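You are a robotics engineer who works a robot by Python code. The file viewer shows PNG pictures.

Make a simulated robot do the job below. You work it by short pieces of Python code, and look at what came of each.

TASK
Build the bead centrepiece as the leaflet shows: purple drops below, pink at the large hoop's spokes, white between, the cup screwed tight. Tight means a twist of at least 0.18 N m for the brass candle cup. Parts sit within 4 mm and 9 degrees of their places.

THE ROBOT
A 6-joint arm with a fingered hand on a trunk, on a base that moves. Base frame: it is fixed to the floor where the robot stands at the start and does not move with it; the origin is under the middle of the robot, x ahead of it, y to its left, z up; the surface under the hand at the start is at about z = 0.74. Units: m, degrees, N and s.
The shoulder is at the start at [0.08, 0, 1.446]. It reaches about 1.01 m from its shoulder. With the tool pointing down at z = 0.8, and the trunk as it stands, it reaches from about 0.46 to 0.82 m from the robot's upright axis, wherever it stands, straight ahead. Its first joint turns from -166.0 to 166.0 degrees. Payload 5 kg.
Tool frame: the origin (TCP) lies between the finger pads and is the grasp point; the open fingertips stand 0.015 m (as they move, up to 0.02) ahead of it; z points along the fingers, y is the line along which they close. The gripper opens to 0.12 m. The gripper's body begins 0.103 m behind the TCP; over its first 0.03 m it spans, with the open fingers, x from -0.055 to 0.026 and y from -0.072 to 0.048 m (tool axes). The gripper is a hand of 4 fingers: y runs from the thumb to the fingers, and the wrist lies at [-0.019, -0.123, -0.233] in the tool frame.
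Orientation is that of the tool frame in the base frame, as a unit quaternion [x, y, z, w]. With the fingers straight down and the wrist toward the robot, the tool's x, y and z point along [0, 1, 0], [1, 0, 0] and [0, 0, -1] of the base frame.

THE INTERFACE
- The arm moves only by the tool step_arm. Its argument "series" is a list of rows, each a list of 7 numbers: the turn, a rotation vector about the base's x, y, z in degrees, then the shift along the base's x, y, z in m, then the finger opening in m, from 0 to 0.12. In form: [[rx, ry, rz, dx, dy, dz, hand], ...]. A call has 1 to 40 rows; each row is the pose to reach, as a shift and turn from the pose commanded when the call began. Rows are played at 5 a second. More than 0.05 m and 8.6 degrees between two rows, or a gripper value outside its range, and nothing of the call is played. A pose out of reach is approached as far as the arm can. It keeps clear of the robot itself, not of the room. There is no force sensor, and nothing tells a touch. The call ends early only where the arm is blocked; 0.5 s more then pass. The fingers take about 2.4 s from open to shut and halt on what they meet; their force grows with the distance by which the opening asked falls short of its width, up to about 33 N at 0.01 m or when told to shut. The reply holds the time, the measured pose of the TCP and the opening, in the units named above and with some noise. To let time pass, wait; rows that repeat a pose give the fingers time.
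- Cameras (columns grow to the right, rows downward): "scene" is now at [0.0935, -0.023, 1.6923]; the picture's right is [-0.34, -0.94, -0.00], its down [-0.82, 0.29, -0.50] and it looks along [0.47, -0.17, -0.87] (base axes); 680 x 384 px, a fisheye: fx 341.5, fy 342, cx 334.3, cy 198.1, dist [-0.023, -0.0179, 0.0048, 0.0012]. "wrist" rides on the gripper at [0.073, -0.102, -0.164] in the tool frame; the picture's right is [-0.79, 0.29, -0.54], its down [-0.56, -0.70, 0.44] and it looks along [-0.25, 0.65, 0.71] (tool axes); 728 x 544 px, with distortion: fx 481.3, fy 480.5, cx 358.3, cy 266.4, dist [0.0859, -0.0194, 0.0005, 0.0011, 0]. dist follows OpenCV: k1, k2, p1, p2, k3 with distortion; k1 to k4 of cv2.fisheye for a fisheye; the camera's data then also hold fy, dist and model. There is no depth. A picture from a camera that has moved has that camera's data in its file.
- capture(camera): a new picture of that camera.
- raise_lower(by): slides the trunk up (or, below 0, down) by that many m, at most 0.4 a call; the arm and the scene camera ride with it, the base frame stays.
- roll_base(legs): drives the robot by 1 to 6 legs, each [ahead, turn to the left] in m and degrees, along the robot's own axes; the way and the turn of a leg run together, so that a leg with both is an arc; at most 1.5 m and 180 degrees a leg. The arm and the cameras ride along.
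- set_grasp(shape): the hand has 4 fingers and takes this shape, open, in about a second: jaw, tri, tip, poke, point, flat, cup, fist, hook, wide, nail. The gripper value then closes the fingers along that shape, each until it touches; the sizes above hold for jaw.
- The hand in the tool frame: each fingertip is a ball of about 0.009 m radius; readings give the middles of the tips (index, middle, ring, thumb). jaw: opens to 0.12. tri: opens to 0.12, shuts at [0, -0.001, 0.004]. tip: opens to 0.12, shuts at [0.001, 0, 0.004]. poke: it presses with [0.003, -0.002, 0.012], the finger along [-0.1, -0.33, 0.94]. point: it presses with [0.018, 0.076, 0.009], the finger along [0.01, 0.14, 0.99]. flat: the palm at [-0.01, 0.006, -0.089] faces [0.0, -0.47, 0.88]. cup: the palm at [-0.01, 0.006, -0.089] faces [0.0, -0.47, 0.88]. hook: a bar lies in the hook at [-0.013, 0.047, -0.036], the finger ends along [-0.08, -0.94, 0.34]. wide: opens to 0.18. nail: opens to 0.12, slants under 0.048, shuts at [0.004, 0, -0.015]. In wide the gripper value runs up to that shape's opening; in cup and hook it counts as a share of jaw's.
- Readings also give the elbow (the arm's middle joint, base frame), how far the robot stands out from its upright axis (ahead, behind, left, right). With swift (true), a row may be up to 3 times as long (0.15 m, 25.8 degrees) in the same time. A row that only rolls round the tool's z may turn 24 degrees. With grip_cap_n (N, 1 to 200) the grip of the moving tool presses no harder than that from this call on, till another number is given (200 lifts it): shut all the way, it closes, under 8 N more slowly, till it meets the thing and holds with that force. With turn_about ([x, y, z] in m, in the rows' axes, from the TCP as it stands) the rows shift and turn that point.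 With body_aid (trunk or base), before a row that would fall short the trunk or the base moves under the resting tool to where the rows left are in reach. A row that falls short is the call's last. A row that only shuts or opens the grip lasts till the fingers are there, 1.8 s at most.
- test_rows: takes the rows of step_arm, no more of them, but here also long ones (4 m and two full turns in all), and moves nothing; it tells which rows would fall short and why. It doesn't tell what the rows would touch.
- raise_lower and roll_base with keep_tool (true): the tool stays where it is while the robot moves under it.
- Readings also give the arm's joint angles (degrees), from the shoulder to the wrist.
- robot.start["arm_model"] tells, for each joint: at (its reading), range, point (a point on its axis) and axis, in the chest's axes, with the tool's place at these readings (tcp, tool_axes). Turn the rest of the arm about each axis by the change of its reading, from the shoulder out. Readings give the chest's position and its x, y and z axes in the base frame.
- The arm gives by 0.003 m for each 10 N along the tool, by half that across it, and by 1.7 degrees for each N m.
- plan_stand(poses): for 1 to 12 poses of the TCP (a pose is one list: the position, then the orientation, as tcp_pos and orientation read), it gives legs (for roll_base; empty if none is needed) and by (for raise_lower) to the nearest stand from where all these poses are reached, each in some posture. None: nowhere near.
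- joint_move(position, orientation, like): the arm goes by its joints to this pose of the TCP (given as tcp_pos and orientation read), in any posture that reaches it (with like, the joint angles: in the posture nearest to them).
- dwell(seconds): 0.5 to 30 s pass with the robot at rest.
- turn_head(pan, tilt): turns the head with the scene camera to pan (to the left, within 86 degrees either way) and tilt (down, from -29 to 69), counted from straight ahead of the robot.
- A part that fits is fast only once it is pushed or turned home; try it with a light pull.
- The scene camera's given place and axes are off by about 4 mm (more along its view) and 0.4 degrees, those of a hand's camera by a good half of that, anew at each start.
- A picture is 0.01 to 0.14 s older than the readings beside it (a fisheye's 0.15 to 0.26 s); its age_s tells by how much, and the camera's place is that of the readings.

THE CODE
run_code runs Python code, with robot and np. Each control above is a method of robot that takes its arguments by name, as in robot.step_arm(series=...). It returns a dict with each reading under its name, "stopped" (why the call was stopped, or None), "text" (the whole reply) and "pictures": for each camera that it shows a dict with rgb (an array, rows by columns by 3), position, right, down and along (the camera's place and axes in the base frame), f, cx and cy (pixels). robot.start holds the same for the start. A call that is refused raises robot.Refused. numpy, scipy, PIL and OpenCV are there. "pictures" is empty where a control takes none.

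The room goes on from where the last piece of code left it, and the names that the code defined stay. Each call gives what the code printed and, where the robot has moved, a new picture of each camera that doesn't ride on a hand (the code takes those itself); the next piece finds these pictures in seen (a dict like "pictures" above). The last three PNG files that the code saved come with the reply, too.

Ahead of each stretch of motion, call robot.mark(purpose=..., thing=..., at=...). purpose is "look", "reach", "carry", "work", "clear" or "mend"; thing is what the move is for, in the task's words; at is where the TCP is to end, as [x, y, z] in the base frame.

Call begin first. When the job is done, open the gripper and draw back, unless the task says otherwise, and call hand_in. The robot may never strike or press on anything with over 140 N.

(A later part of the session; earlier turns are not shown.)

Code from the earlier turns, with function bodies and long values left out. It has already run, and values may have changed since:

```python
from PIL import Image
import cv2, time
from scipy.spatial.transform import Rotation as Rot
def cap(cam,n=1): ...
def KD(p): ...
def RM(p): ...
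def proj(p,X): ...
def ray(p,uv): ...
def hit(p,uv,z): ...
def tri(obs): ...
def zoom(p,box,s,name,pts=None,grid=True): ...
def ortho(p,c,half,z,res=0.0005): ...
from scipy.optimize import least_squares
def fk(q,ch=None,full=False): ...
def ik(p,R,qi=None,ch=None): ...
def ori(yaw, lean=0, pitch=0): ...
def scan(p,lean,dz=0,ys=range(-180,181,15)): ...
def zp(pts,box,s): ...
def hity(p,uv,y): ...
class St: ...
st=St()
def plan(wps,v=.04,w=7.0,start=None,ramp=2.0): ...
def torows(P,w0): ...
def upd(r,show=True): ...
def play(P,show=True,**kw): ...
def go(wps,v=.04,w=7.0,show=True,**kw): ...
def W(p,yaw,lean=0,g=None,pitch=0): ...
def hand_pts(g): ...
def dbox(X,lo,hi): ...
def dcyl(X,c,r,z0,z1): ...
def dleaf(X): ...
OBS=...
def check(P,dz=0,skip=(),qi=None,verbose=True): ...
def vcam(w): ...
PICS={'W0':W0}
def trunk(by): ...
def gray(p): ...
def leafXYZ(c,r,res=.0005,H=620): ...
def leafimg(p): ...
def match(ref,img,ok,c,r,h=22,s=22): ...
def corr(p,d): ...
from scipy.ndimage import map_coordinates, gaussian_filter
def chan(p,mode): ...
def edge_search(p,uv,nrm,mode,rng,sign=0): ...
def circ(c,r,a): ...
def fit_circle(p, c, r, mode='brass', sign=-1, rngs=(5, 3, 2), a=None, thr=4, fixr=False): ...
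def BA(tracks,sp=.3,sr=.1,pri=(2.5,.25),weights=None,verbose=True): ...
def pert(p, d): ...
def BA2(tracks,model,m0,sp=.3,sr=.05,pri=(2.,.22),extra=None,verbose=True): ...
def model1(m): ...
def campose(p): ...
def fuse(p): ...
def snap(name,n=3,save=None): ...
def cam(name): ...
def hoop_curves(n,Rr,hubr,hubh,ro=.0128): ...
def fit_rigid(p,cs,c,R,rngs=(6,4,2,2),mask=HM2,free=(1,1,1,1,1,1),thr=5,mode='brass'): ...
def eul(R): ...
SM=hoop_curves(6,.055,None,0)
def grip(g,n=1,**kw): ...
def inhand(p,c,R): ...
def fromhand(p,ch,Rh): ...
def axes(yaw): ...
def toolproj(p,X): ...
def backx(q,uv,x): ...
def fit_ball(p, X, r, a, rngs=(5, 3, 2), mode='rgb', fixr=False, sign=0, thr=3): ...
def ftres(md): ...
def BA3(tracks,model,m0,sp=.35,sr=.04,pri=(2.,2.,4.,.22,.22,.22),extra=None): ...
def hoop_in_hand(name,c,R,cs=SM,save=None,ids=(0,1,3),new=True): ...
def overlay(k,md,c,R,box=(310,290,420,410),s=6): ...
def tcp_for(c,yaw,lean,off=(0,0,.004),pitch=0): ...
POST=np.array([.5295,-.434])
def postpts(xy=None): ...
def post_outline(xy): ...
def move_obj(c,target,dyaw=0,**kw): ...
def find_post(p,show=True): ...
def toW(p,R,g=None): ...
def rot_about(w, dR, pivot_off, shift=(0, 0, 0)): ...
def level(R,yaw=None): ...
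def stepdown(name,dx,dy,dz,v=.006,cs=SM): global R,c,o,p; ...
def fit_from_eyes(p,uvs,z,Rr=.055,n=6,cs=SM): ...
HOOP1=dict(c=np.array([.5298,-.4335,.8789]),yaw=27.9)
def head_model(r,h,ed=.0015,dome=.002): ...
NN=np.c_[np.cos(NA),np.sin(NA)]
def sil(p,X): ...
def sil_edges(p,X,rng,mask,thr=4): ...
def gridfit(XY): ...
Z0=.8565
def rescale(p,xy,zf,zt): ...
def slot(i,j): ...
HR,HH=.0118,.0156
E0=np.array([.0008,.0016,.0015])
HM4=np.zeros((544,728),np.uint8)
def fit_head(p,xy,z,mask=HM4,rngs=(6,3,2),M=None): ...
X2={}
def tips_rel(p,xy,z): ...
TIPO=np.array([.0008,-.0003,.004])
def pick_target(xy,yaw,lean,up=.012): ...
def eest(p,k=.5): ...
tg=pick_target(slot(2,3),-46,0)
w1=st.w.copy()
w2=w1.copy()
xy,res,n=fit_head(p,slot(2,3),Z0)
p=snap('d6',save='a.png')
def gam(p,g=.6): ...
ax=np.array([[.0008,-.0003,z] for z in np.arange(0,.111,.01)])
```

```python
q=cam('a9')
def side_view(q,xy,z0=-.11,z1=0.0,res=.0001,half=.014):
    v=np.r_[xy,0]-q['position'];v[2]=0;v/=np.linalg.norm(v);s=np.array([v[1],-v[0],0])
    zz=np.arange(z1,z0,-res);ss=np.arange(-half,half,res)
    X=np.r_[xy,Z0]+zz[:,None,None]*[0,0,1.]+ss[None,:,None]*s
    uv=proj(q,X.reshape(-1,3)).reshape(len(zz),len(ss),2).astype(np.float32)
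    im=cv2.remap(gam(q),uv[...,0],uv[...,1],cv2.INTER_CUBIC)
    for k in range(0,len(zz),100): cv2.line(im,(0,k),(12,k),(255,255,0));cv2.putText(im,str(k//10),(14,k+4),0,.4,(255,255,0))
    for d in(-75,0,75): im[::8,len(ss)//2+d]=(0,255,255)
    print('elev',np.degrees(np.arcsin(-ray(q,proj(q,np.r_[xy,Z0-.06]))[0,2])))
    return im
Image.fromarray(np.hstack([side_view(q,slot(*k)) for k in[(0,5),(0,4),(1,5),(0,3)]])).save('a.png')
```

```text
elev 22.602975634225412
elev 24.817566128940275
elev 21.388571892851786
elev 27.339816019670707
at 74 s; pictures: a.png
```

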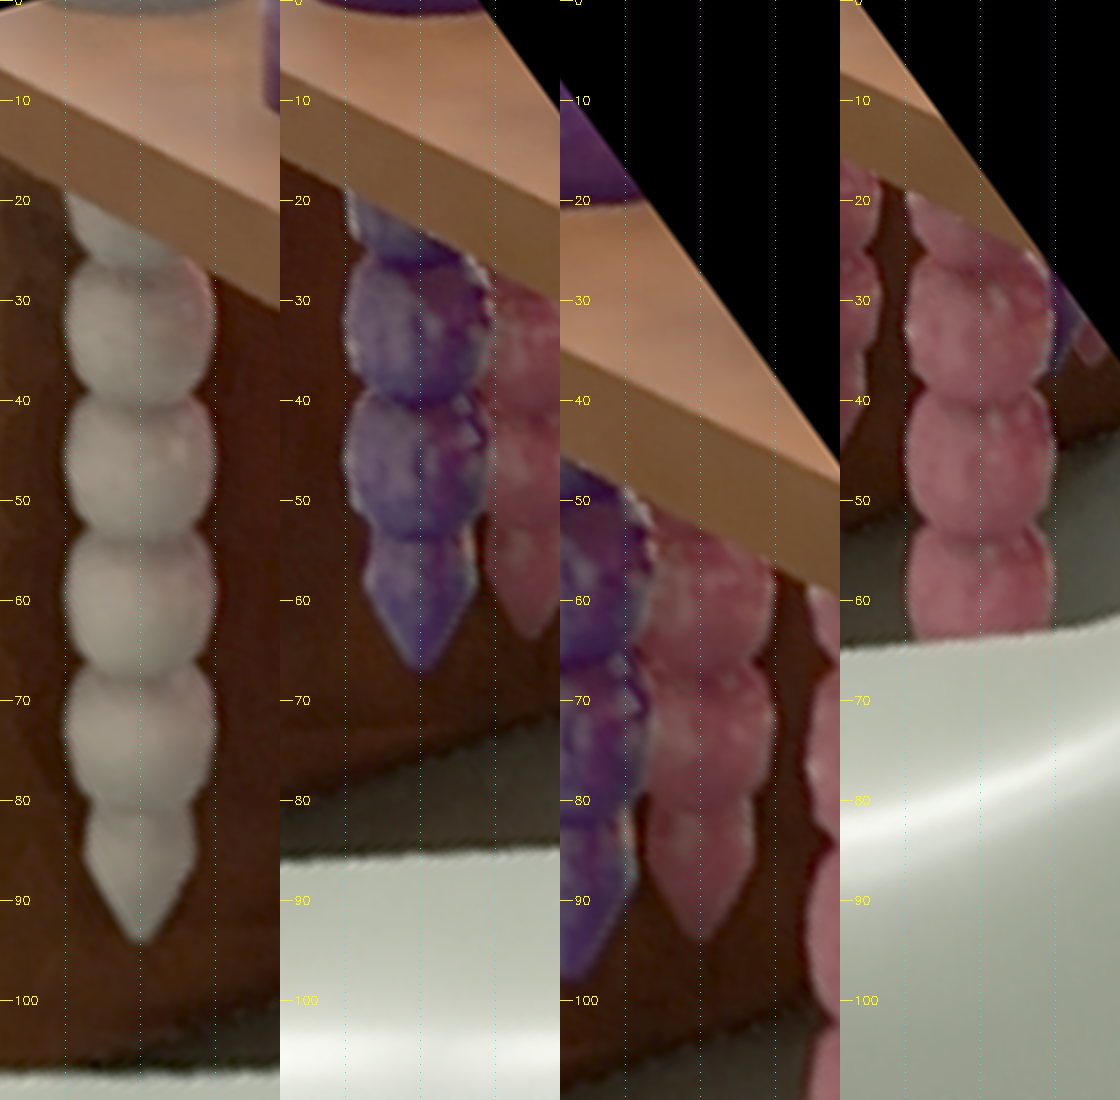

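```python
AA=np.linspace(0,2*np.pi,40,endpoint=False)
def lathe(prof): return np.concatenate([circ([0,0,z/1e3],r/1e3,AA) for r,z in prof])
def drop_parts(kind):
    n=4 if kind=='P' else 6;parts=[head_model(HR,HH)]
    for i in range(n):
        zc=-5.7-13.42*i;parts.append(lathe([(5.2,zc+6.7),(6.6,zc+4.2),(7.2,zc+2),(7.4,zc),(7.2,zc-2),(6.6,zc-4.2),(5.2,zc-6.7)]))
    zc=-5.7-13.42*(n-1)-12.5
    parts.append(lathe([(5,zc+5),(5.6,zc),(3.4,zc-4.6),(.9,zc-8.6)]))
    return parts
DP={k:drop_parts(k) for k in'PKW'};DL={'P':.067,'K':.094,'W':.094}
HM5=np.zeros((544,728),np.uint8);cv2.fillPoly(HM5,[np.array([(728,190),(640,165),(540,128),(475,140),(395,215),(360,280),(333,325),(338,343),(352,345),(366,358),(385,340),(392,340),(380,382),(340,379),(318,385),(307,402),(308,430),(320,455),(430,495),(480,480),(590,410),(640,544),(728,544)])],1)
def tiltR(t): return Rot.from_rotvec(np.radians([t[0],t[1],0])).as_matrix()
def fit_drop(p,kind,h0,t0=(0,0),rngs=(6,4,3,2),sig=(.0012,.0012,.0015),dbg=None):
    x=np.r_[np.array(h0)*1e3,t0];x0=x.copy();parts=DP[kind]
    for rng in rngs:
        Rr=tiltR(x[3:]);Wp=[q@Rr.T+x[:3]/1e3 for q in parts];hulls=[cv2.convexHull(proj(p,q).astype(np.float32)) for q in Wp]
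        L=[];E=[];N=[];Wt=[]
        for i,q in enumerate(Wp):
            uvq=proj(p,q);j=(uvq@NN.T).argmax(0);uv=uvq[j]
            k=np.array([all(cv2.pointPolygonTest(hulls[m],(float(u[0]),float(u[1])),True)<-.4 for m in range(len(parts)) if m!=i) for u in uv])
            k&=HM5[uv[:,1].astype(int).clip(0,543),uv[:,0].astype(int).clip(0,727)]==0
            if not k.any(): continue
            e,g=edge_search(p,uv[k],NN[k],'rgb',rng);kk=g>2.5
            L.append(parts[i][j[k]][kk]);E.append(e[kk]);N.append(NN[k][kk])
        L,E,N=map(np.concatenate,(L,E,N))
        def f(y):
            r=((proj(p,L@tiltR(y[3:]).T+y[:3]/1e3)-E)*N).sum(1)/.8
            return np.r_[np.sign(r)*np.sqrt(np.log1p(r*r)),(y[:3]-x0[:3])/np.array(sig)/1e3,(y[3:]-x0[3:])/8]
        s=least_squares(f,x);x=s.x
    res=np.abs(((proj(p,L@tiltR(x[3:]).T+x[:3]/1e3)-E)*N).sum(1))
    h=x[:3]/1e3;tip=h+tiltR(x[3:])@[0,0,-DL[kind]]
    if dbg: zoom(gam(p),(210,310,400,480),5,dbg,pts=proj(p,L@tiltR(x[3:]).T+h))
    return dict(h=h,t=x[3:],tip=tip,res=float(np.median(res)),good=float((res<1).mean()),n=len(res))
def drop_guess(p,lean=0): return p['ftp']+p['fR']@TIPO-[0,0,.0125]
d=fit_drop(p,'P',drop_guess(p),dbg='a.png');print(d,(d['h']-drop_guess(p))*1e3)
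def eyelet(H,k,Rr,n): 
    a=np.radians(H['yaw']+360/n*k);return H['c']+[Rr*np.cos(a),Rr*np.sin(a),0]
PLACED=[]
def tail_check(P,kind,skip_last=0):
    best={}
    for i,w in enumerate(P[:len(P)-skip_last]):
        X=np.array([w[:3]-[0,0,z] for z in np.linspace(.016,.016+DL[kind]-.0075,8)])
        for k,f in OBS.items():
            if k=='table': continue
            dd=(f(X)-.0075).min()
            if k not in best or dd<best[k][0]: best[k]=(round(float(dd),4),i)
    print('tail',best)
OBS['rack']=lambda X:dbox(X,(.495,-.19,.74),(.645,.11,Z0+.018))
OBS['post']=lambda X:np.minimum.reduce([dcyl(X,POST,.006,.74,1.0125),dcyl(X,POST,.0075,.98,1.0),dcyl(X,POST,.0105,.978,.983),dcyl(X,POST,.018,.875,.896)])
e=eyelet(HOOP1,3,.055,6);print(e)
def entry(e,kind,yaw,lean,gap=.009): return np.array(e)+[0,0,gap+DL[kind]+.0125]-ori(yaw,lean)@TIPO-E0
en=entry(e,'P',-55,0)
P=plan([W((.495,-.30,1.03),-52,0),W((en[0],en[1]+.012,1.028),-55,0),W(en+[0,0,.025],-55,0),W(en,-55,0)])
check(P);tail_check(P,'P');check(plan([W(en-[0,0,.076],-55,0)],start=P[-1]))
```

```text
{'h': array([ 0.5195, -0.076 ,  0.9723]), 't': array([-1.9745,  0.013 ]), 'tip': array([ 0.5195, -0.0783,  0.9053]), 'res': 0.32796547018817457, 'good': 0.8208955223880597, 'n': 67} [ 0.6084 -0.5569  0.0943]
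[ 0.4812 -0.4592  0.8789]
n 14 ik 0.0 {'table': (0.2169, 13, 0), 'rack': (0.1008, 0, 0), 'leaf': (0.2603, 0, 1), 'post': (0.0286, 9, 0)} qmin [   2.    1.    0.   99.  -26. -100.    4.] qmax [ 50.  21.   0. 128.  -3. -82.  35.]
tail {'rack': (0.0308, 0), 'leaf': (0.2384, 0), 'post': (0.0312, 13)}
n 4 ik 0.0 {'table': (0.1409, 3, 0), 'rack': (0.2049, 3, 19), 'leaf': (0.25, 3, 1), 'post': (0.0203, 3, 15)} qmin [ 50.  16.   0.  91.  -3. -80.   5.] qmax [ 50.  19.   0.  99.  -3. -70.   5.]
at 74 s; pictures: a.png
```

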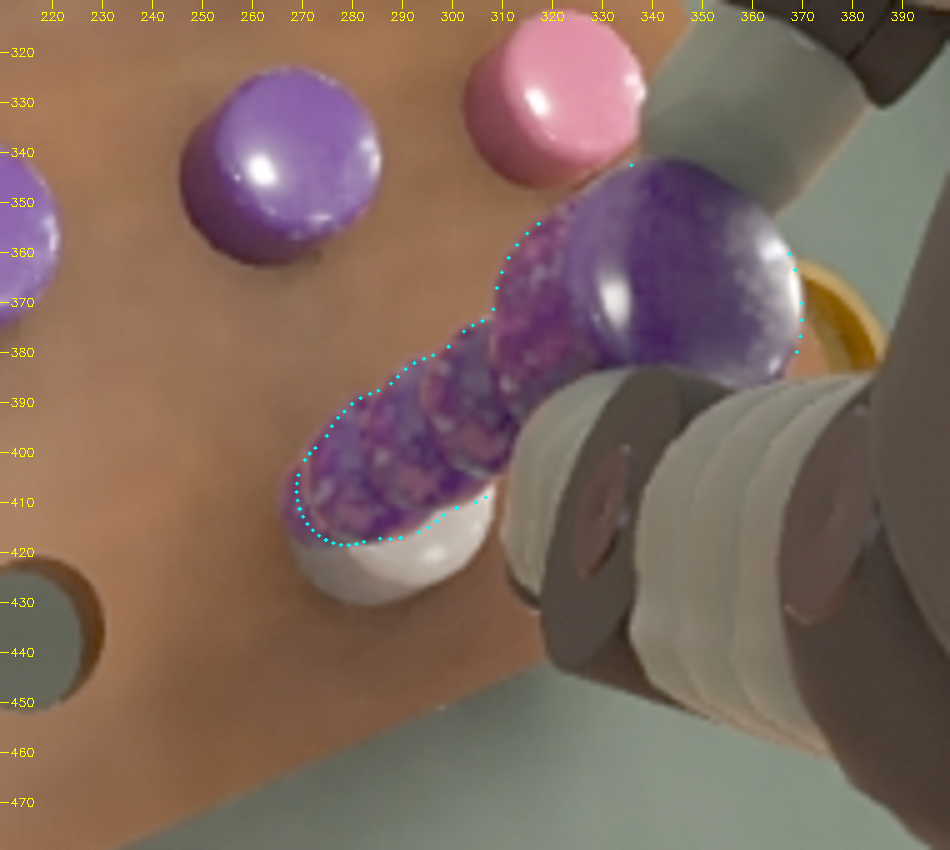

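```python
def chan(p,mode):
    key='_'+mode
    if key not in p:
        f=p['rgb'].astype(np.float32);r,g,b=f[...,0],f[...,1],f[...,2]
        if mode=='P': im=np.clip((b-g)/(r+g+b+25)*300,-25,25)*2
        elif mode=='K': im=np.minimum(np.clip((r+b*1.2-2*g)/(r+g+b+25)*300,-10,45),np.clip((b-.62*g)/(r+g+b+25)*500,-10,45))*2
        elif mode=='W': im=b
        else: im={'brass':r-.8*g,'gray':f.mean(2),'red':r}[mode]
        p[key]=gaussian_filter(im,.8 if mode in'PK' else .6)
    return p[key]
def fit_drop(p,kind,h0,t0=(0,0),rngs=(7,5,3,2.5),sig=(.0012,.0012,.0012),dbg=None):
    x=np.r_[np.array(h0)*1e3,t0];x0=x.copy();parts=DP[kind]
    for rng in rngs:
        Rr=tiltR(x[3:]);Wp=[q@Rr.T+x[:3]/1e3 for q in parts];hulls=[cv2.convexHull(proj(p,q).astype(np.float32)) for q in Wp]
        L=[];E=[];N=[]
        for i,q in enumerate(Wp):
            uvq=proj(p,q);j=(uvq@NN.T).argmax(0);uv=uvq[j]
            k=np.array([all(cv2.pointPolygonTest(hulls[m],(float(u[0]),float(u[1])),True)<-.4 for m in range(len(parts)) if m!=i) for u in uv])
            k&=HM5[uv[:,1].astype(int).clip(0,543),uv[:,0].astype(int).clip(0,727)]==0
            if not k.any(): continue
            e,g=edge_search(p,uv[k],NN[k],kind,rng,-1);kk=g>3
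            L.append(parts[i][j[k]][kk]);E.append(e[kk]);N.append(NN[k][kk])
        L,E,N=map(np.concatenate,(L,E,N))
        def f(y):
            r=((proj(p,L@tiltR(y[3:]).T+y[:3]/1e3)-E)*N).sum(1)/.8
            return np.r_[np.sign(r)*np.sqrt(np.log1p(r*r)),(y[:3]-x0[:3])/np.array(sig)/1e3*2,(y[3:]-x0[3:])/8]
        s=least_squares(f,x);x=s.x
    res=np.abs(((proj(p,L@tiltR(x[3:]).T+x[:3]/1e3)-E)*N).sum(1))
    h=x[:3]/1e3;tip=h+tiltR(x[3:])@[0,0,-DL[kind]]
    return dict(h=h,t=x[3:],tip=tip,res=round(float(np.median(res)),2),good=round(float((res<1).mean()),2),n=len(res),pts=proj(p,L@tiltR(x[3:]).T+h))
def dshow(d): return f"head {d['h']} tilt {d['t'].round(1)} tip-head {((d['tip']-d['h'])[:2]*1e3).round(1)} res {d['res']} good {d['good']} n {d['n']}"
d=fit_drop(p,'P',drop_guess(p));print(dshow(d),(d['h']-drop_guess(p))*1e3);im1=zoom(gam(p),(220,320,400,480),4,None,pts=d['pts'])
play(P)
p=snap('d7',save='a.png')
d=fit_drop(p,'P',drop_guess(p));print(dshow(d),(d['h']-drop_guess(p))*1e3)
def fit_hoop(p,H,cs,mask=HM5,free=(1,1,1,1,1,1),rngs=(5,3,2)):
    c,R,res,n,E=fit_rigid(p,cs,H['c'],Rot.from_euler('z',H['yaw'],degrees=True).as_matrix(),rngs=rngs,mask=mask,free=free);return c,R,res,n,E
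c,R,res,n,E=fit_hoop(p,HOOP1,SM);print(c,eul(R),res,n)
ec=c+R@[.055*np.cos(np.pi),.055*np.sin(np.pi),0];print('eyelet',ec,'tip-eye',(d['tip']-ec)*1e3,'head-eye',(d['h']-ec)*1e3)
Image.fromarray(np.hstack([im1,zoom(gam(p),(220,320,400,480),4,None,pts=np.r_[d['pts'],proj(p,circ(ec,.00865,AA))])])).save('b.png')
```

```text
head [ 0.5196 -0.0759  0.9722] tilt [-0.3 -0.2] tip-head [ 0.2 -0.3] res 0.48 good 0.9 n 73 [ 0.6679 -0.4541  0.0441]
t 77.5 tcp [ 0.4807 -0.4602  0.9717] err mm [0.8 1.3 1.8] deg [ 0.14 -0.07  0.28] grip 0.0188 chest 1.4462 stopped None
head [ 0.4826 -0.4592  0.9554] tilt [-1.7 -0.9] tip-head [ 1.1 -2. ] res 0.56 good 0.78 n 63 [ 1.1668 -0.2122 -0.0777]
[ 0.5301 -0.4328  0.8789] [-0.08  0.22 27.8 ] 0.2430186634195758 230
eyelet [ 0.4815 -0.4584  0.8791] tip-eye [ 2.1452 -2.8108  9.3719] head-eye [ 1.0716 -0.7994 76.3331]
at 78 s; pictures: scene, a.png, b.png
```

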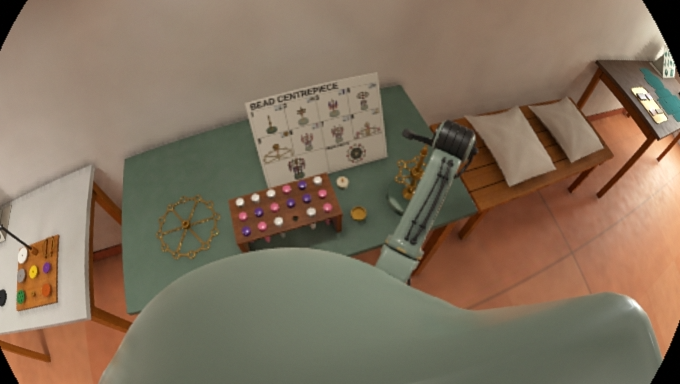

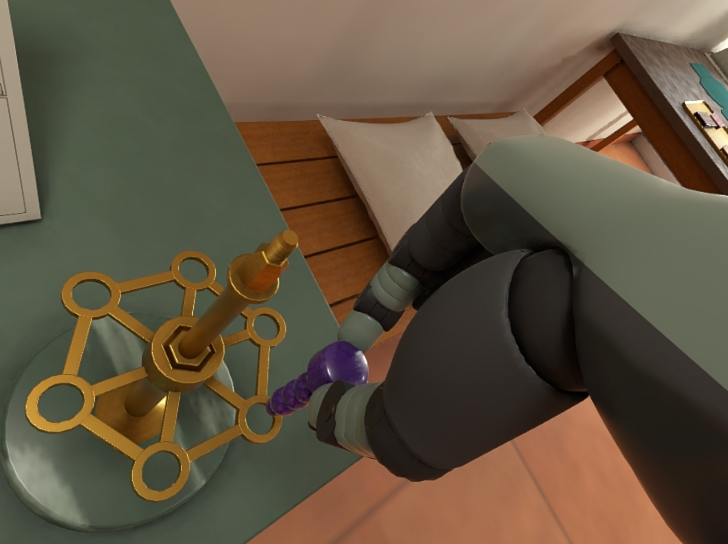

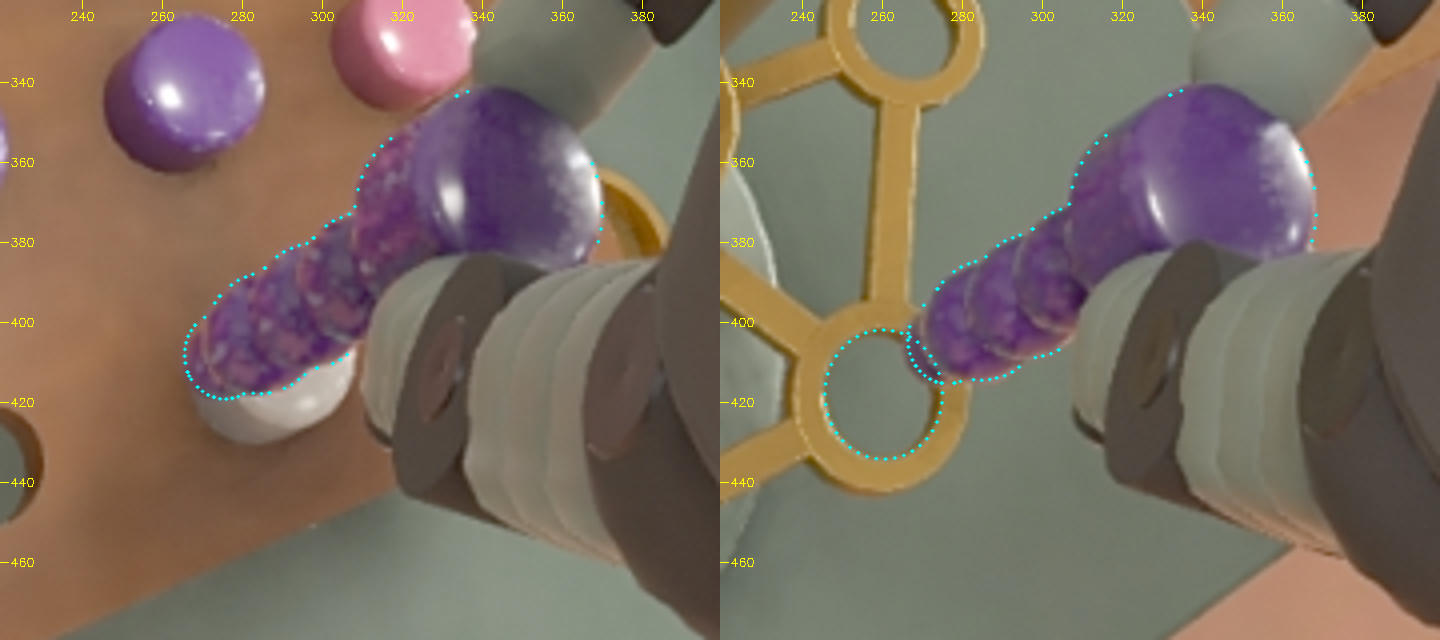

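```python
def insert_path(p,d,ec,kind,endgap=.0008):
    ot=(d['tip']-ec);oh=(d['h']-ec);cor=.5*((p['ftp']-p['w'][:3])-E0)   # the arm's present error tends back to its mean
    w0=st.w.copy();out=[]
    for frac,dz in((0,-min(ot[2]-.003,.005)),(0,-ot[2]-.012),(.5,-ot[2]-DL[kind]*.55),(1,-oh[2]+endgap)):
        w=w0.copy();w[:2]-=(ot[:2]*(1-frac)+oh[:2]*frac)-cor[:2];w[2]+=dz+cor[2]*frac;out.append(w)
    return out
go(insert_path(p,d,ec,'P'),v=.014)
p=snap('d8',save='a.png');print(st.rd['fingertips'])
c,R,res,n,E=fit_hoop(p,HOOP1,SM);print(c,eul(R),res,n)
xy,res,n=fit_head(p,ec[:2],ec[2]+.0005,mask=HM5);print((xy-ec[:2])*1e3,res,n,tips_rel(p,ec[:2],ec[2]).round(1))
zoom(gam(p),(220,300,400,480),5,'b.png')
```

```text
t 79.4 tcp [ 0.479  -0.46    0.8964] err mm [0.1 0.6 1.7] deg [ 0.14 -0.07  0.28] grip 0.0191 chest 1.4462 stopped None
[[0.0006, 0.0186, 0.0057], [-0.0107, -0.0036, -0.0686], [-0.033, -0.0044, -0.0775], [0.0, -0.018, 0.0033]]
[ 0.529  -0.433   0.8796] [ 0.04  0.09 27.9 ] 0.24736423401034852 210
[0.0891 1.2707] 0.5507279871509354 21 [[ 18.5  -1.8  11.7]
 [-18.1  -2.5  14.2]]
at 79 s; pictures: scene, a.png, b.png
```

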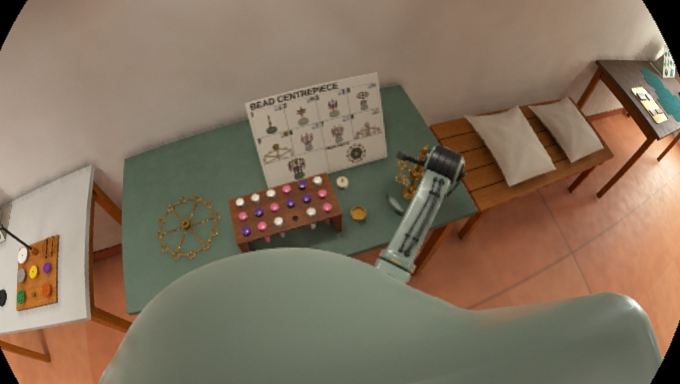

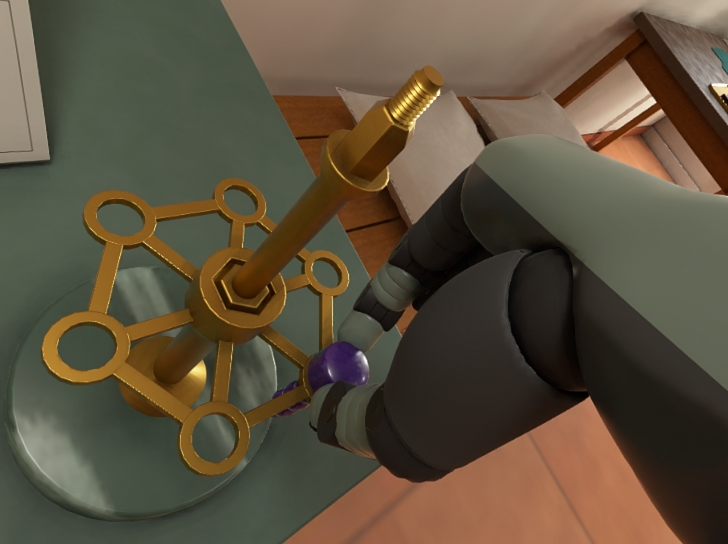

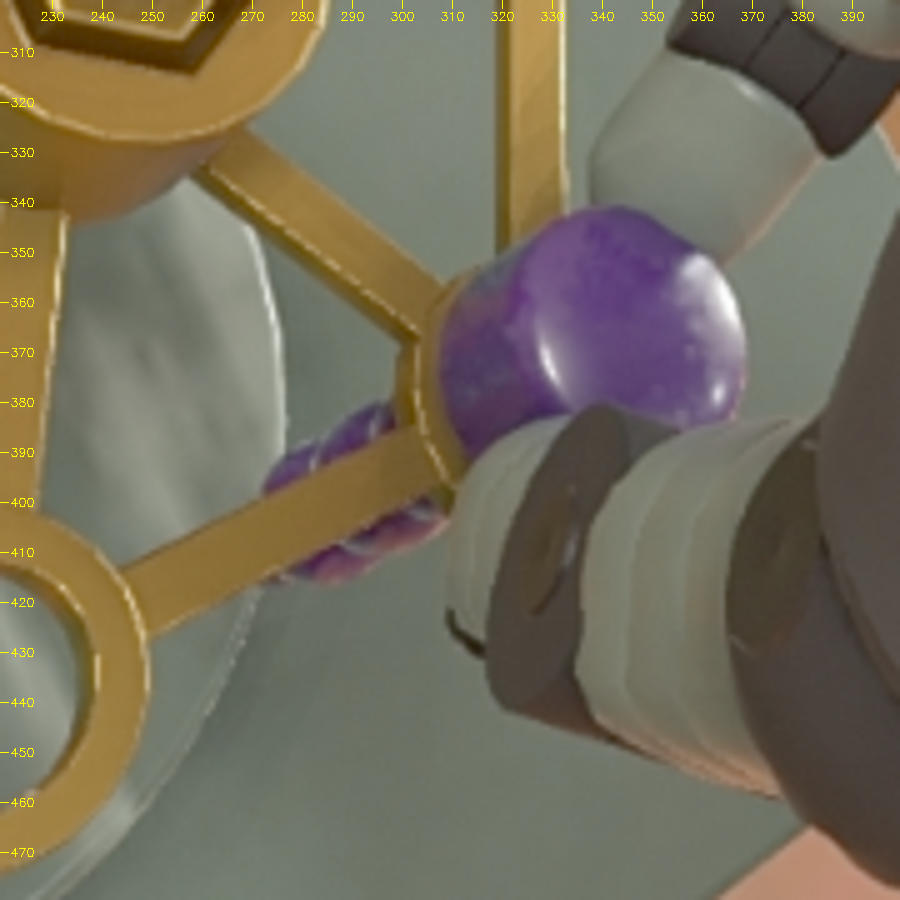

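```python
PT_=1.5
def pick_target(xy,yaw,lean,up=.0113): return np.array([*xy,Z0+up])-ori(yaw,lean,PT_)@TIPO
def entry(e,kind,yaw,lean,gap=.009): return np.array(e)+[0,0,gap+DL[kind]+.012]-ori(yaw,lean,PT_)@TIPO-E0
NAME={'P':'purple drop','K':'pink drop','W':'white drop'}
def release(name,g=.036):
    robot.mark(purpose='clear',thing=name,at=[float(x) for x in st.w[:3]+[0,0,.05]])
    w=st.w.copy();w[6]=g;play([w],show=False)
def to_rack_path(ij,yaw,lean,zc,via=()):
    w0=st.w.copy();tg=pick_target(slot(*ij),yaw,lean)-E0;g=.038
    mix=lambda f:(w0[3]+(yaw-w0[3])*f,w0[4]+(lean-w0[4])*f)
    d=tg[:2]-w0[:2];u=d/np.linalg.norm(d)
    wps=[]
    if zc-w0[2]>.075: wps.append(W((w0[0],w0[1],zc-.045),w0[3],w0[4],g,PT_))
    else: wps.append(W((w0[0],w0[1],w0[2]+.022),w0[3],w0[4],g,PT_))
    wps+=[W((*(w0[:2]+u*.012),zc-.004),*mix(.04),g,PT_),W((*(w0[:2]+u*.15),zc),*mix(.4),g,PT_),W((*(tg[:2]-u*.035),tg[2]+.075),*mix(.97),g,PT_),W(tg+[0,0,.03],yaw,lean,g,PT_),W(tg+[0,0,.0045],yaw,lean,g,PT_)]
    return plan(wps)
def to_rack(ij,kind,yaw,lean,zc,tag):
    P=to_rack_path(ij,yaw,lean,zc);check(P,skip=('rack','table'))
    robot.mark(purpose='reach',thing=NAME[kind],at=[float(x) for x in pick_target(slot(*ij),yaw,lean)])
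    play(P);p=snap(tag+'_pre')
    xy,res,n=fit_head(p,slot(*ij),Z0);print('head off grid',((xy-slot(*ij))*1e3).round(1),round(res,2),n,'tips',tips_rel(p,slot(*ij),Z0).round(1).tolist())
    if n<25 or res>.6 or np.linalg.norm(xy-slot(*ij))>.003: xy=slot(*ij)
    return p,xy
release('purple drop')
p=snap('d9',save='a.png')
xy,res,n=fit_head(p,ec[:2],ec[2],mask=HM4);print((xy-ec[:2])*1e3,res,n)
p,xy=to_rack((1,4),'P',-46,0,1.036,'p2');Image.fromarray(p['rgb']).save('b.png')
```

```text
[-0.6811 -0.6636] 0.36118618559902416 35
n 17 ik 0.0 {'leaf': (0.1557, 16, 1), 'post': (0.015, 5, 0)} qmin [  5.   1.   0.  92. -25. -97.   4.] qmax [ 50.  21.   0. 122.  -3. -71.  40.]
t 85.1 tcp [ 0.5661 -0.1114  0.8758] err mm [1.5 1.9 1. ] deg [ 0.06 -0.11  0.16] grip 0.0361 chest 1.4462 stopped None
head off grid [-0.2 -0. ] 0.21 35 tips [[27.9, 0.2, 15.6], [-28.7, 0.2, 14.6]]
at 85 s; pictures: scene, a.png, b.png
```

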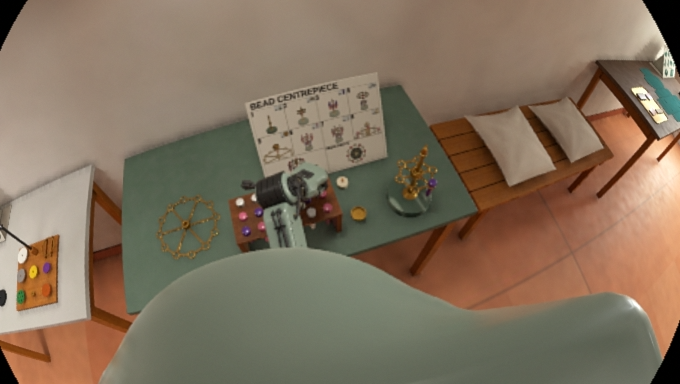

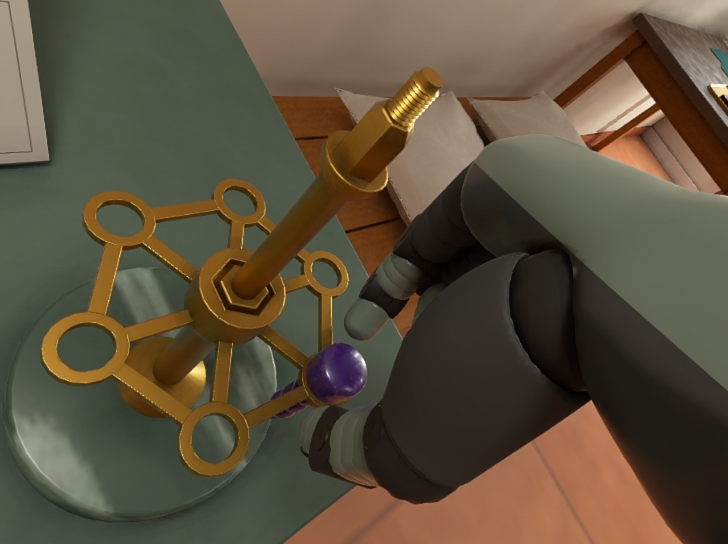

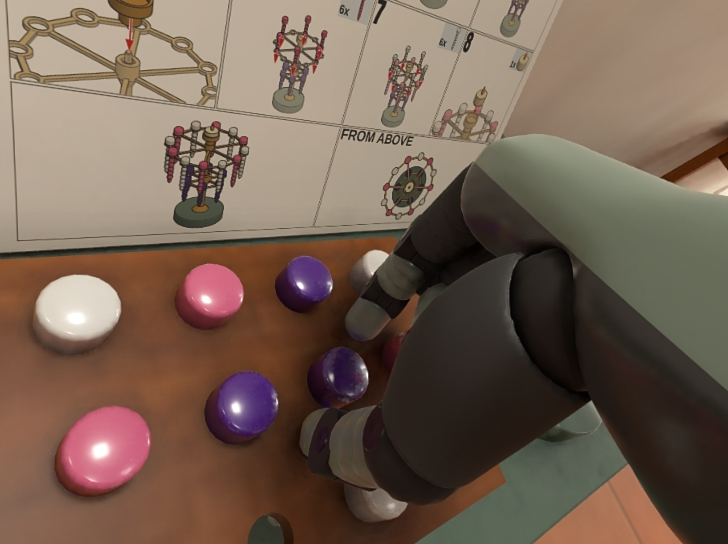

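```python
def pick(p,xy,kind,yaw,lean,dest):
    tg=pick_target(xy,yaw,lean)-eest(p,.6)
    w1=W(tg,yaw,lean,.034,PT_);w2=W(tg,yaw,lean,.012,PT_)
    play([(st.w+w1)/2,w1,w2,w2],grip_cap_n=5)
    robot.mark(purpose='carry',thing=NAME[kind],at=[float(x) for x in dest])
def carry_path(kind,e,yaw,lean,zc,via=()):
    w0=st.w.copy();en=entry(e,kind,yaw,lean);zo=w0[2]+DL[kind]+.006   # tail out of the rack's hole
    pts=[np.array(v) for v in via]+[en[:2]];u=pts[0]-w0[:2];u/=np.linalg.norm(u)
    mix=lambda f:(w0[3]+(yaw-w0[3])*f,w0[4]+(lean-w0[4])*f)
    wps=[W((w0[0],w0[1],w0[2]+.03),*mix(0),None,PT_),W((w0[0],w0[1],zo),*mix(0),None,PT_),W((*(w0[:2]+u*.02),zo+.04),*mix(.05),None,PT_),W((*(w0[:2]+u*.15),zc),*mix(.45),None,PT_)]
    for k,v in enumerate(via): wps.append(W((*v,zc),*mix(.85+.12*k/max(len(via)-1,1)),None,PT_))
    pv=wps[-1][:2];u2=en[:2]-pv;u2/=np.linalg.norm(u2)
    wps+=[W((*(en[:2]-u2*.01),max(zc-.006,en[2]+.012)),*mix(1),None,PT_)]
    if zc-en[2]>.04: wps.append(W(en+[0,0,.025],yaw,lean,None,PT_))
    wps.append(W(en,yaw,lean,None,PT_))
    return plan(wps,v=.04)
def at_entry(tag,kind,H,cs,Rr,n,k):
    p=snap(tag+'_en',save='a.png');d=fit_drop(p,kind,drop_guess(p)+[0,0,.001]);print(dshow(d),((d['h']-drop_guess(p))*1e3).round(1))
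    c,R,res,nn,E=fit_hoop(p,H,cs);a=2*np.pi*k/n;ec=c+R@[Rr*np.cos(a),Rr*np.sin(a),0]
    print('hoop',c,eul(R),round(res,2),nn,'tip-eye',((d['tip']-ec)*1e3).round(1),'head-eye',((d['h']-ec)*1e3).round(1),np.array(st.rd['fingertips'])[[0,3]].tolist())
    zoom(gam(p),(200,310,400,480),4,'b.png',pts=np.r_[d['pts'],proj(p,circ(ec,.00865,AA))])
    return p,d,ec
e=eyelet(HOOP1,4,.055,6)
pick(p,xy,'P',-46,0,e+[0,0,.016])
P=carry_path('P',e,-15,0,1.034,via=[(.575,-.40),(.568,-.465)]);check(P,skip=('rack','table'));tail_check(P[3:],'P');check(plan([W(P[-1][:3]-[0,0,.076],-15,0,None,PT_)],start=P[-1]))
play(P)
p,d,ec=at_entry('p2','P',HOOP1,SM,.055,6,4)
```

```text
t 86.9 tcp [ 0.566  -0.11    0.8727] err mm [1.9 3.9 2.2] deg [ 0.21 -0.17  0.05] grip 0.0172 chest 1.4462 stopped None
n 17 ik 0.0 {'leaf': (0.1631, 0, 1), 'post': (0.0213, 12, 4)} qmin [  5.   1.   0.  80. -24. -94. -39.] qmax [ 56.  34.   0. 120.  25. -78.  39.]
tail {'rack': (0.0206, 0), 'leaf': (0.1918, 0), 'post': (0.0278, 9)}
n 4 ik 0.0 {'table': (0.14, 3, 4), 'rack': (0.2462, 3, 19), 'leaf': (0.2026, 3, 1), 'post': (0.0202, 3, 15)} qmin [ 56.  29.   0.  70.  25. -79. -44.] qmax [ 56.  30.   0.  79.  26. -70. -39.]
t 90.8 tcp [ 0.5283 -0.4893  0.972 ] err mm [1.3 1.6 2.6] deg [-0.05 -0.05 -0.11] grip 0.0165 chest 1.4462 stopped None
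head [ 0.5282 -0.4881  0.9553] tilt [-1.1 -1.1] tip-head [ 1.3 -1.3] res 0.25 good 0.91 n 78 [-0.7  0.8 -0.2]
hoop [ 0.5305 -0.4338  0.879 ] [ 0.18 -0.2  27.79] 0.24 172 tip-eye [ 1.2 -0.7  9.5] head-eye [-0.1  0.6 76.5] [[0.0015, 0.0174, 0.0051], [0.0006, -0.0204, 0.0033]]
at 91 s; pictures: scene, a.png, b.png
```

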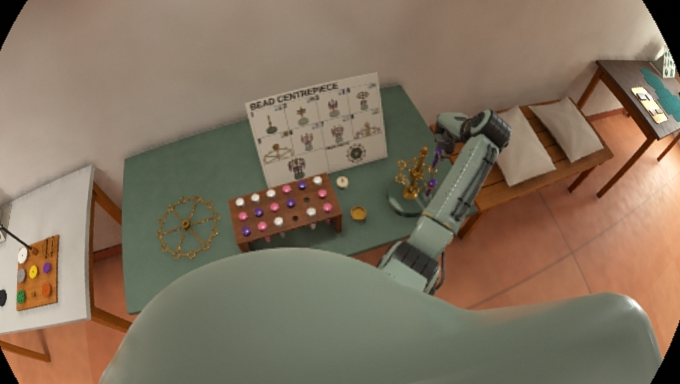

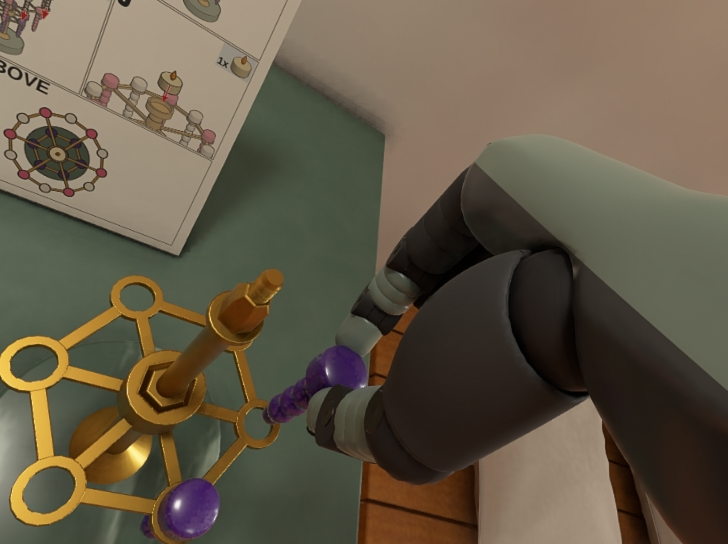

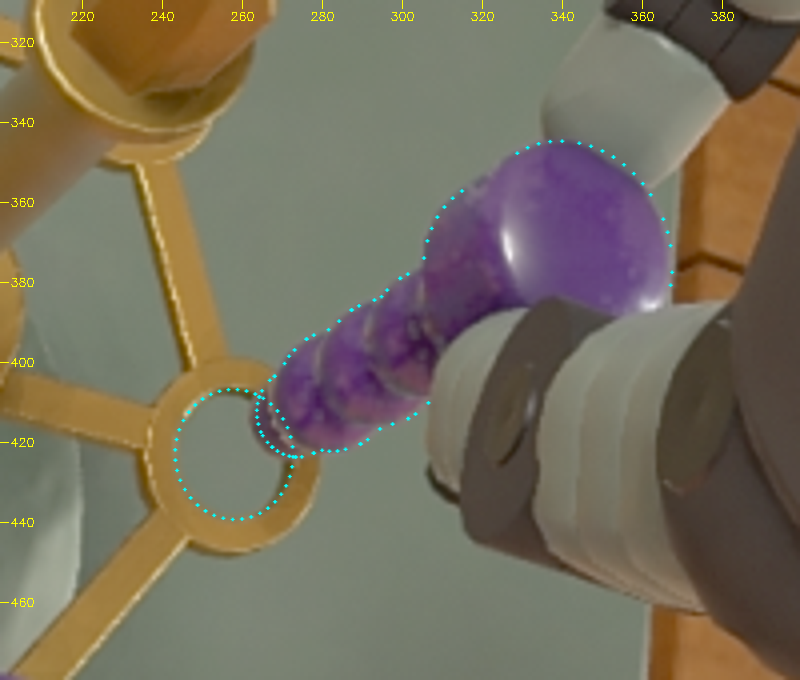

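```python
def put(tag,kind,p,d,ec,H,cs):
    go(insert_path(p,d,ec,kind),v=.018)
    p=snap(tag+'_in');c,R,res,n,E=fit_hoop(p,H,cs)
    xy,res,n=fit_head(p,ec[:2],ec[2]+.0005,mask=HM5);tr=tips_rel(p,ec[:2],ec[2]).round(1)
    print('seated? hoop',c,eul(R),'head',((xy-ec[:2])*1e3).round(1),round(res,2),n,'tips',tr.tolist())
    ok=np.linalg.norm(xy-ec[:2])<.003 and st.e[2]<.0045 and np.abs(eul(R)[:2]).max()<2
    im=zoom(gam(p),(220,300,400,480),3,None)
    if not ok: Image.fromarray(im).save('c.png');raise RuntimeError('check the seat')
    release(NAME[kind]);p=snap(tag+'_rel')
    xy,res,n=fit_head(p,ec[:2],ec[2],mask=HM4);print('released head',((xy-ec[:2])*1e3).round(1),round(res,2),n)
    Image.fromarray(np.hstack([im,zoom(gam(p),(220,300,400,480),3,None)])).save('c.png')
    PLACED.append((kind,ec))
put('p2','P',p,d,ec,HOOP1,SM)
p,xy=to_rack((0,4),'P',-46,0,1.036,'p3')
e=eyelet(HOOP1,5,.055,6)
for yw_ in(30,38,45):
    w0=W(entry(e,'P',yw_,0),yw_,0,.02,PT_);print(yw_);check([w0+[0,0,.06,0,0,0,0],w0,w0-[0,0,.076,0,0,0,0]],qi=[56,30,0,79,26,-70,-80])
```

```text
t 92.7 tcp [ 0.5287 -0.4905  0.896 ] err mm [1.  1.2 1.7] deg [-0.12  0.04 -0.12] grip 0.0169 chest 1.4462 stopped None
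seated? hoop [ 0.5301 -0.4338  0.8783] [ 0.12 -0.06 27.74] head [-0.5 -0.5] 0.45 29 tips [[18.7, -0.5, 12.3], [-19.5, -2.1, 14.0]]
released head [-0.9 -0. ] 0.27 28
n 17 ik 0.0 {'leaf': (0.1164, 16, 1), 'post': (0.0154, 5, 4)} qmin [  5.   7.   0.  71. -25. -92. -43.] qmax [ 56.  32.   0. 114.  26. -72.  41.]
t 98.2 tcp [ 0.6113 -0.1119  0.8765] err mm [0.7 2.6 1.7] deg [ 0.06 -0.11  0.05] grip 0.0339 chest 1.4462 stopped None
head off grid [-0.4  0.4] 0.22 36 tips [[27.4, -0.8, 14.8], [-29.4, -1.3, 14.3]]
30
n 3 ik 0.0 {'table': (0.1399, 2, 4), 'rack': (0.2426, 2, 2), 'leaf': (0.1579, 2, 1), 'post': (0.0154, 2, 7)} qmin [ 54.  49.   0.  23.  38. -98. -94.] qmax [ 54.  54.   0.  55.  40. -76. -77.]
38
n 3 ik 0.813 {'table': (0.1399, 2, 4), 'rack': (0.2378, 2, 2), 'leaf': (0.1611, 2, 1), 'post': (0.0193, 2, 15)} qmin [  54.   54.    0.   12.   38.  -99. -104.] qmax [ 54.  59.   0.  47.  40. -75. -85.]
45
n 3 ik 1.672 {'table': (0.1399, 2, 4), 'rack': (0.2342, 2, 2), 'leaf': (0.1587, 2, 9), 'post': (0.0192, 2, 15)} qmin [  54.   58.    0.   12.   38. -100. -109.] qmax [ 54.  62.   0.  38.  39. -77. -93.]
at 98 s; pictures: scene, c.png
```

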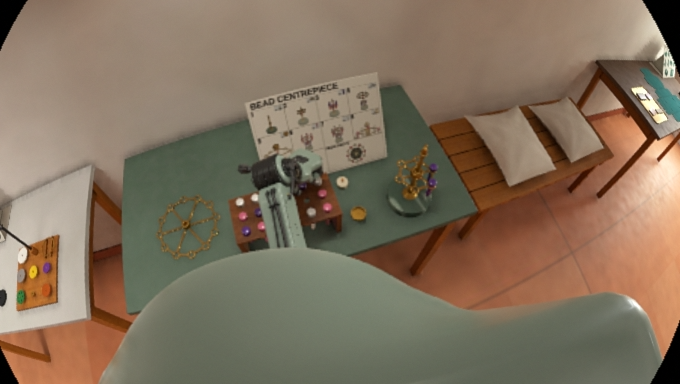

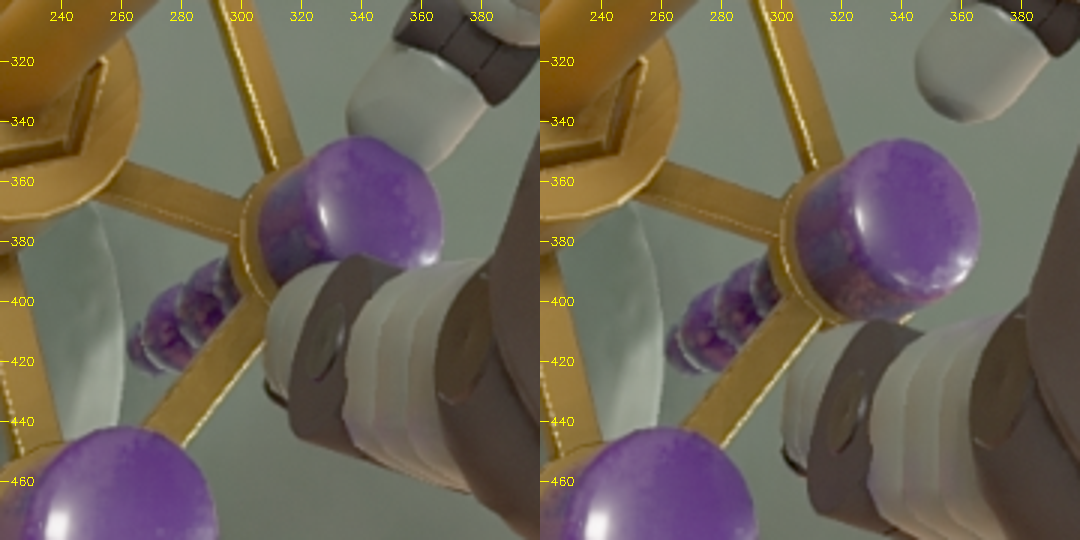

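```python
def cycle_to_entry(tag,p,xy,kind,pyaw,lean,H,cs,Rr,n,k,yaw,zc,via=()):
    e=eyelet(H,k,Rr,n)
    tg=pick_target(xy,pyaw,lean)-eest(p,.6);keep=st.w.copy();st.w=W(tg,pyaw,lean,.02,PT_)
    P=carry_path(kind,e,yaw,lean,zc,via);st.w=keep
    q=check(P,skip=('rack','table'));tail_check(P[3:],kind);Pd=plan([P[-1]-[0,0,DL[kind]+.009,0,0,0,0]],start=P[-1]);check(Pd,qi=q,skip=('rack','table','leaf'))
    for PP in(P,np.r_[P[-1:],Pd]):
        t=robot.test_rows(series=torows(PP,st.w))['text']
        if 'every row is in reach' not in t: print(t);raise RuntimeError('reach')
    pick(p,xy,kind,pyaw,lean,e+[0,0,.016])
    play(carry_path(kind,e,yaw,lean,zc,via))
    return at_entry(tag,kind,H,cs,Rr,n,k)
p,d,ec=cycle_to_entry('p3',p,xy,'P',-46,0,HOOP1,SM,.055,6,2,-98,1.03)
```

```text
n 15 ik 0.0 {'leaf': (0.1222, 0, 1), 'post': (0.0304, 14, 1)} qmin [   5.    8.    0.   99.  -36. -105.   34.] qmax [ 35.  21.   0. 116. -24. -77.  53.]
tail {'rack': (0.0209, 0), 'leaf': (0.1582, 0), 'post': (0.03, 11)}
n 4 ik 0.0 {'post': (0.021, 3, 15)} qmin [ 35.  16.   0.  90. -34. -96.  53.] qmax [ 35.  18.   0.  98. -34. -87.  59.]
t 100.1 tcp [ 0.6124 -0.1119  0.8739] err mm [2.  2.5 3.4] deg [ 0.21 -0.17  0.05] grip 0.0143 chest 1.4462 stopped None
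t 103.6 tcp [ 0.4815 -0.4025  0.9724] err mm [-0.1  3.5  3. ] deg [0.12 0.01 0.32] grip 0.0138 chest 1.4463 stopped None
head [ 0.4822 -0.4008  0.9548] tilt [-0.8  0.8] tip-head [-0.9 -1. ] res 0.73 good 0.67 n 75 [ 0.2  1.9 -0.9]
hoop [ 0.5288 -0.4324  0.8791] [-0.12 -0.12 27.86] 0.25 166 tip-eye [-1.   1.3  8.8] head-eye [-0.1  2.3 75.8] [[0.0029, 0.0164, 0.0063], [-0.0004, -0.0209, 0.0041]]
at 104 s; pictures: scene, a.png, b.png
```

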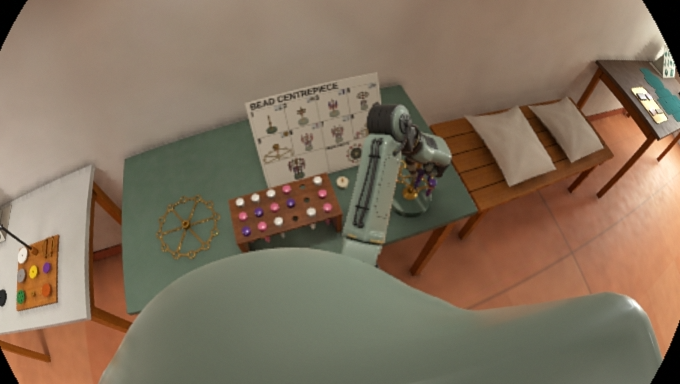

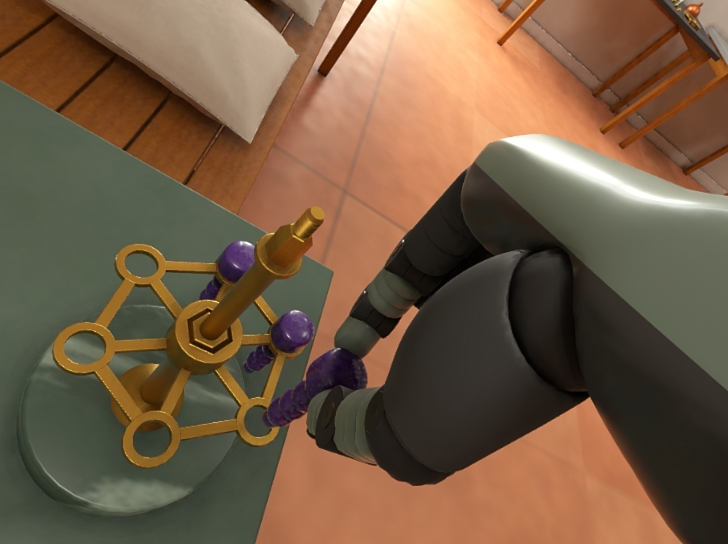

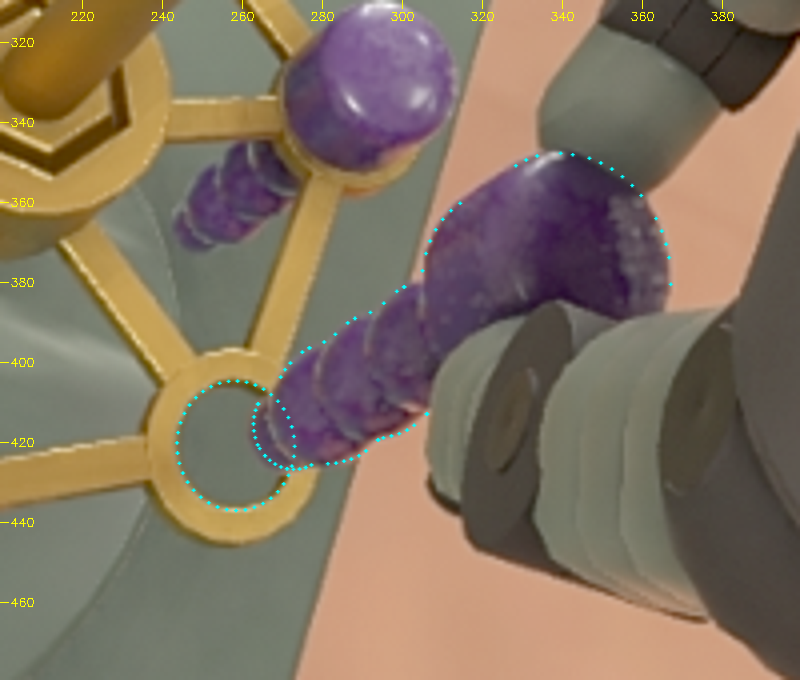

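```python
def pick(p,xy,kind,yaw,lean,dest):
    tg=pick_target(xy,yaw,lean,.0113+abs(lean)*3e-5)-eest(p,.6)
    w1=W(tg,yaw,lean,.034,PT_);w2=W(tg,yaw,lean,.004,PT_)
    play([(st.w+w1)/2,w1,w2,w2],grip_cap_n=5)
    robot.mark(purpose='carry',thing=NAME[kind],at=[float(x) for x in dest])
E0=np.array([.0009,.0019,.0019])
put('p3','P',p,d,ec,HOOP1,SM)
for k,yw_ in((5,-92),(5,-100),(0,-55),(1,-10)):
    e=eyelet(HOOP1,k,.055,6);w0=W(entry(e,'P',yw_,18),yw_,18,.02,PT_);print(k,yw_);check([w0+[0,0,.06,0,0,0,0],w0,w0-[0,0,.04,0,0,0,0],w0-[0,0,.076,0,0,0,0]],skip=('table','rack'))
```

```text
t 105.5 tcp [ 0.4818 -0.4055  0.8961] err mm [0.8 2.2 1.3] deg [-0.11  0.02 -0.15] grip 0.0138 chest 1.4462 stopped None
seated? hoop [ 0.5295 -0.4335  0.8797] [-0.01  0.11 27.84] head [0.5 0.8] 0.38 28 tips [[18.7, 2.3, 11.2], [-18.7, -0.8, 12.5]]
released head [0.3 0.1] 0.49 31
5 -92
n 4 ik 0.0 {'leaf': (0.1182, 3, 19), 'post': (0.014, 2, 10)} qmin [ 31.  43.   0.  41. -42. -98.  44.] qmax [ 31.  45.   0.  64. -41. -81.  59.]
5 -100
n 4 ik 0.0 {'leaf': (0.1071, 3, 19), 'post': (0.0129, 2, 10)} qmin [  31.   47.    0.   28.  -43. -101.   52.] qmax [ 31.  51.   0.  57. -42. -82.  70.]
0 -55
n 4 ik 0.0 {'leaf': (0.1549, 3, 1), 'post': (0.0114, 2, 10)} qmin [ 30.  24.   0.  77. -30. -90.  10.] qmax [ 30.  29.   0.  92. -29. -72.  20.]
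1 -10
n 4 ik 0.0 {'leaf': (0.1869, 3, 1), 'post': (0.0132, 2, 9)} qmin [ 43.  11.   0.  96.   8. -87. -39.] qmax [ 43.  18.   0. 111.   8. -66. -36.]
at 107 s; pictures: scene, c.png
```

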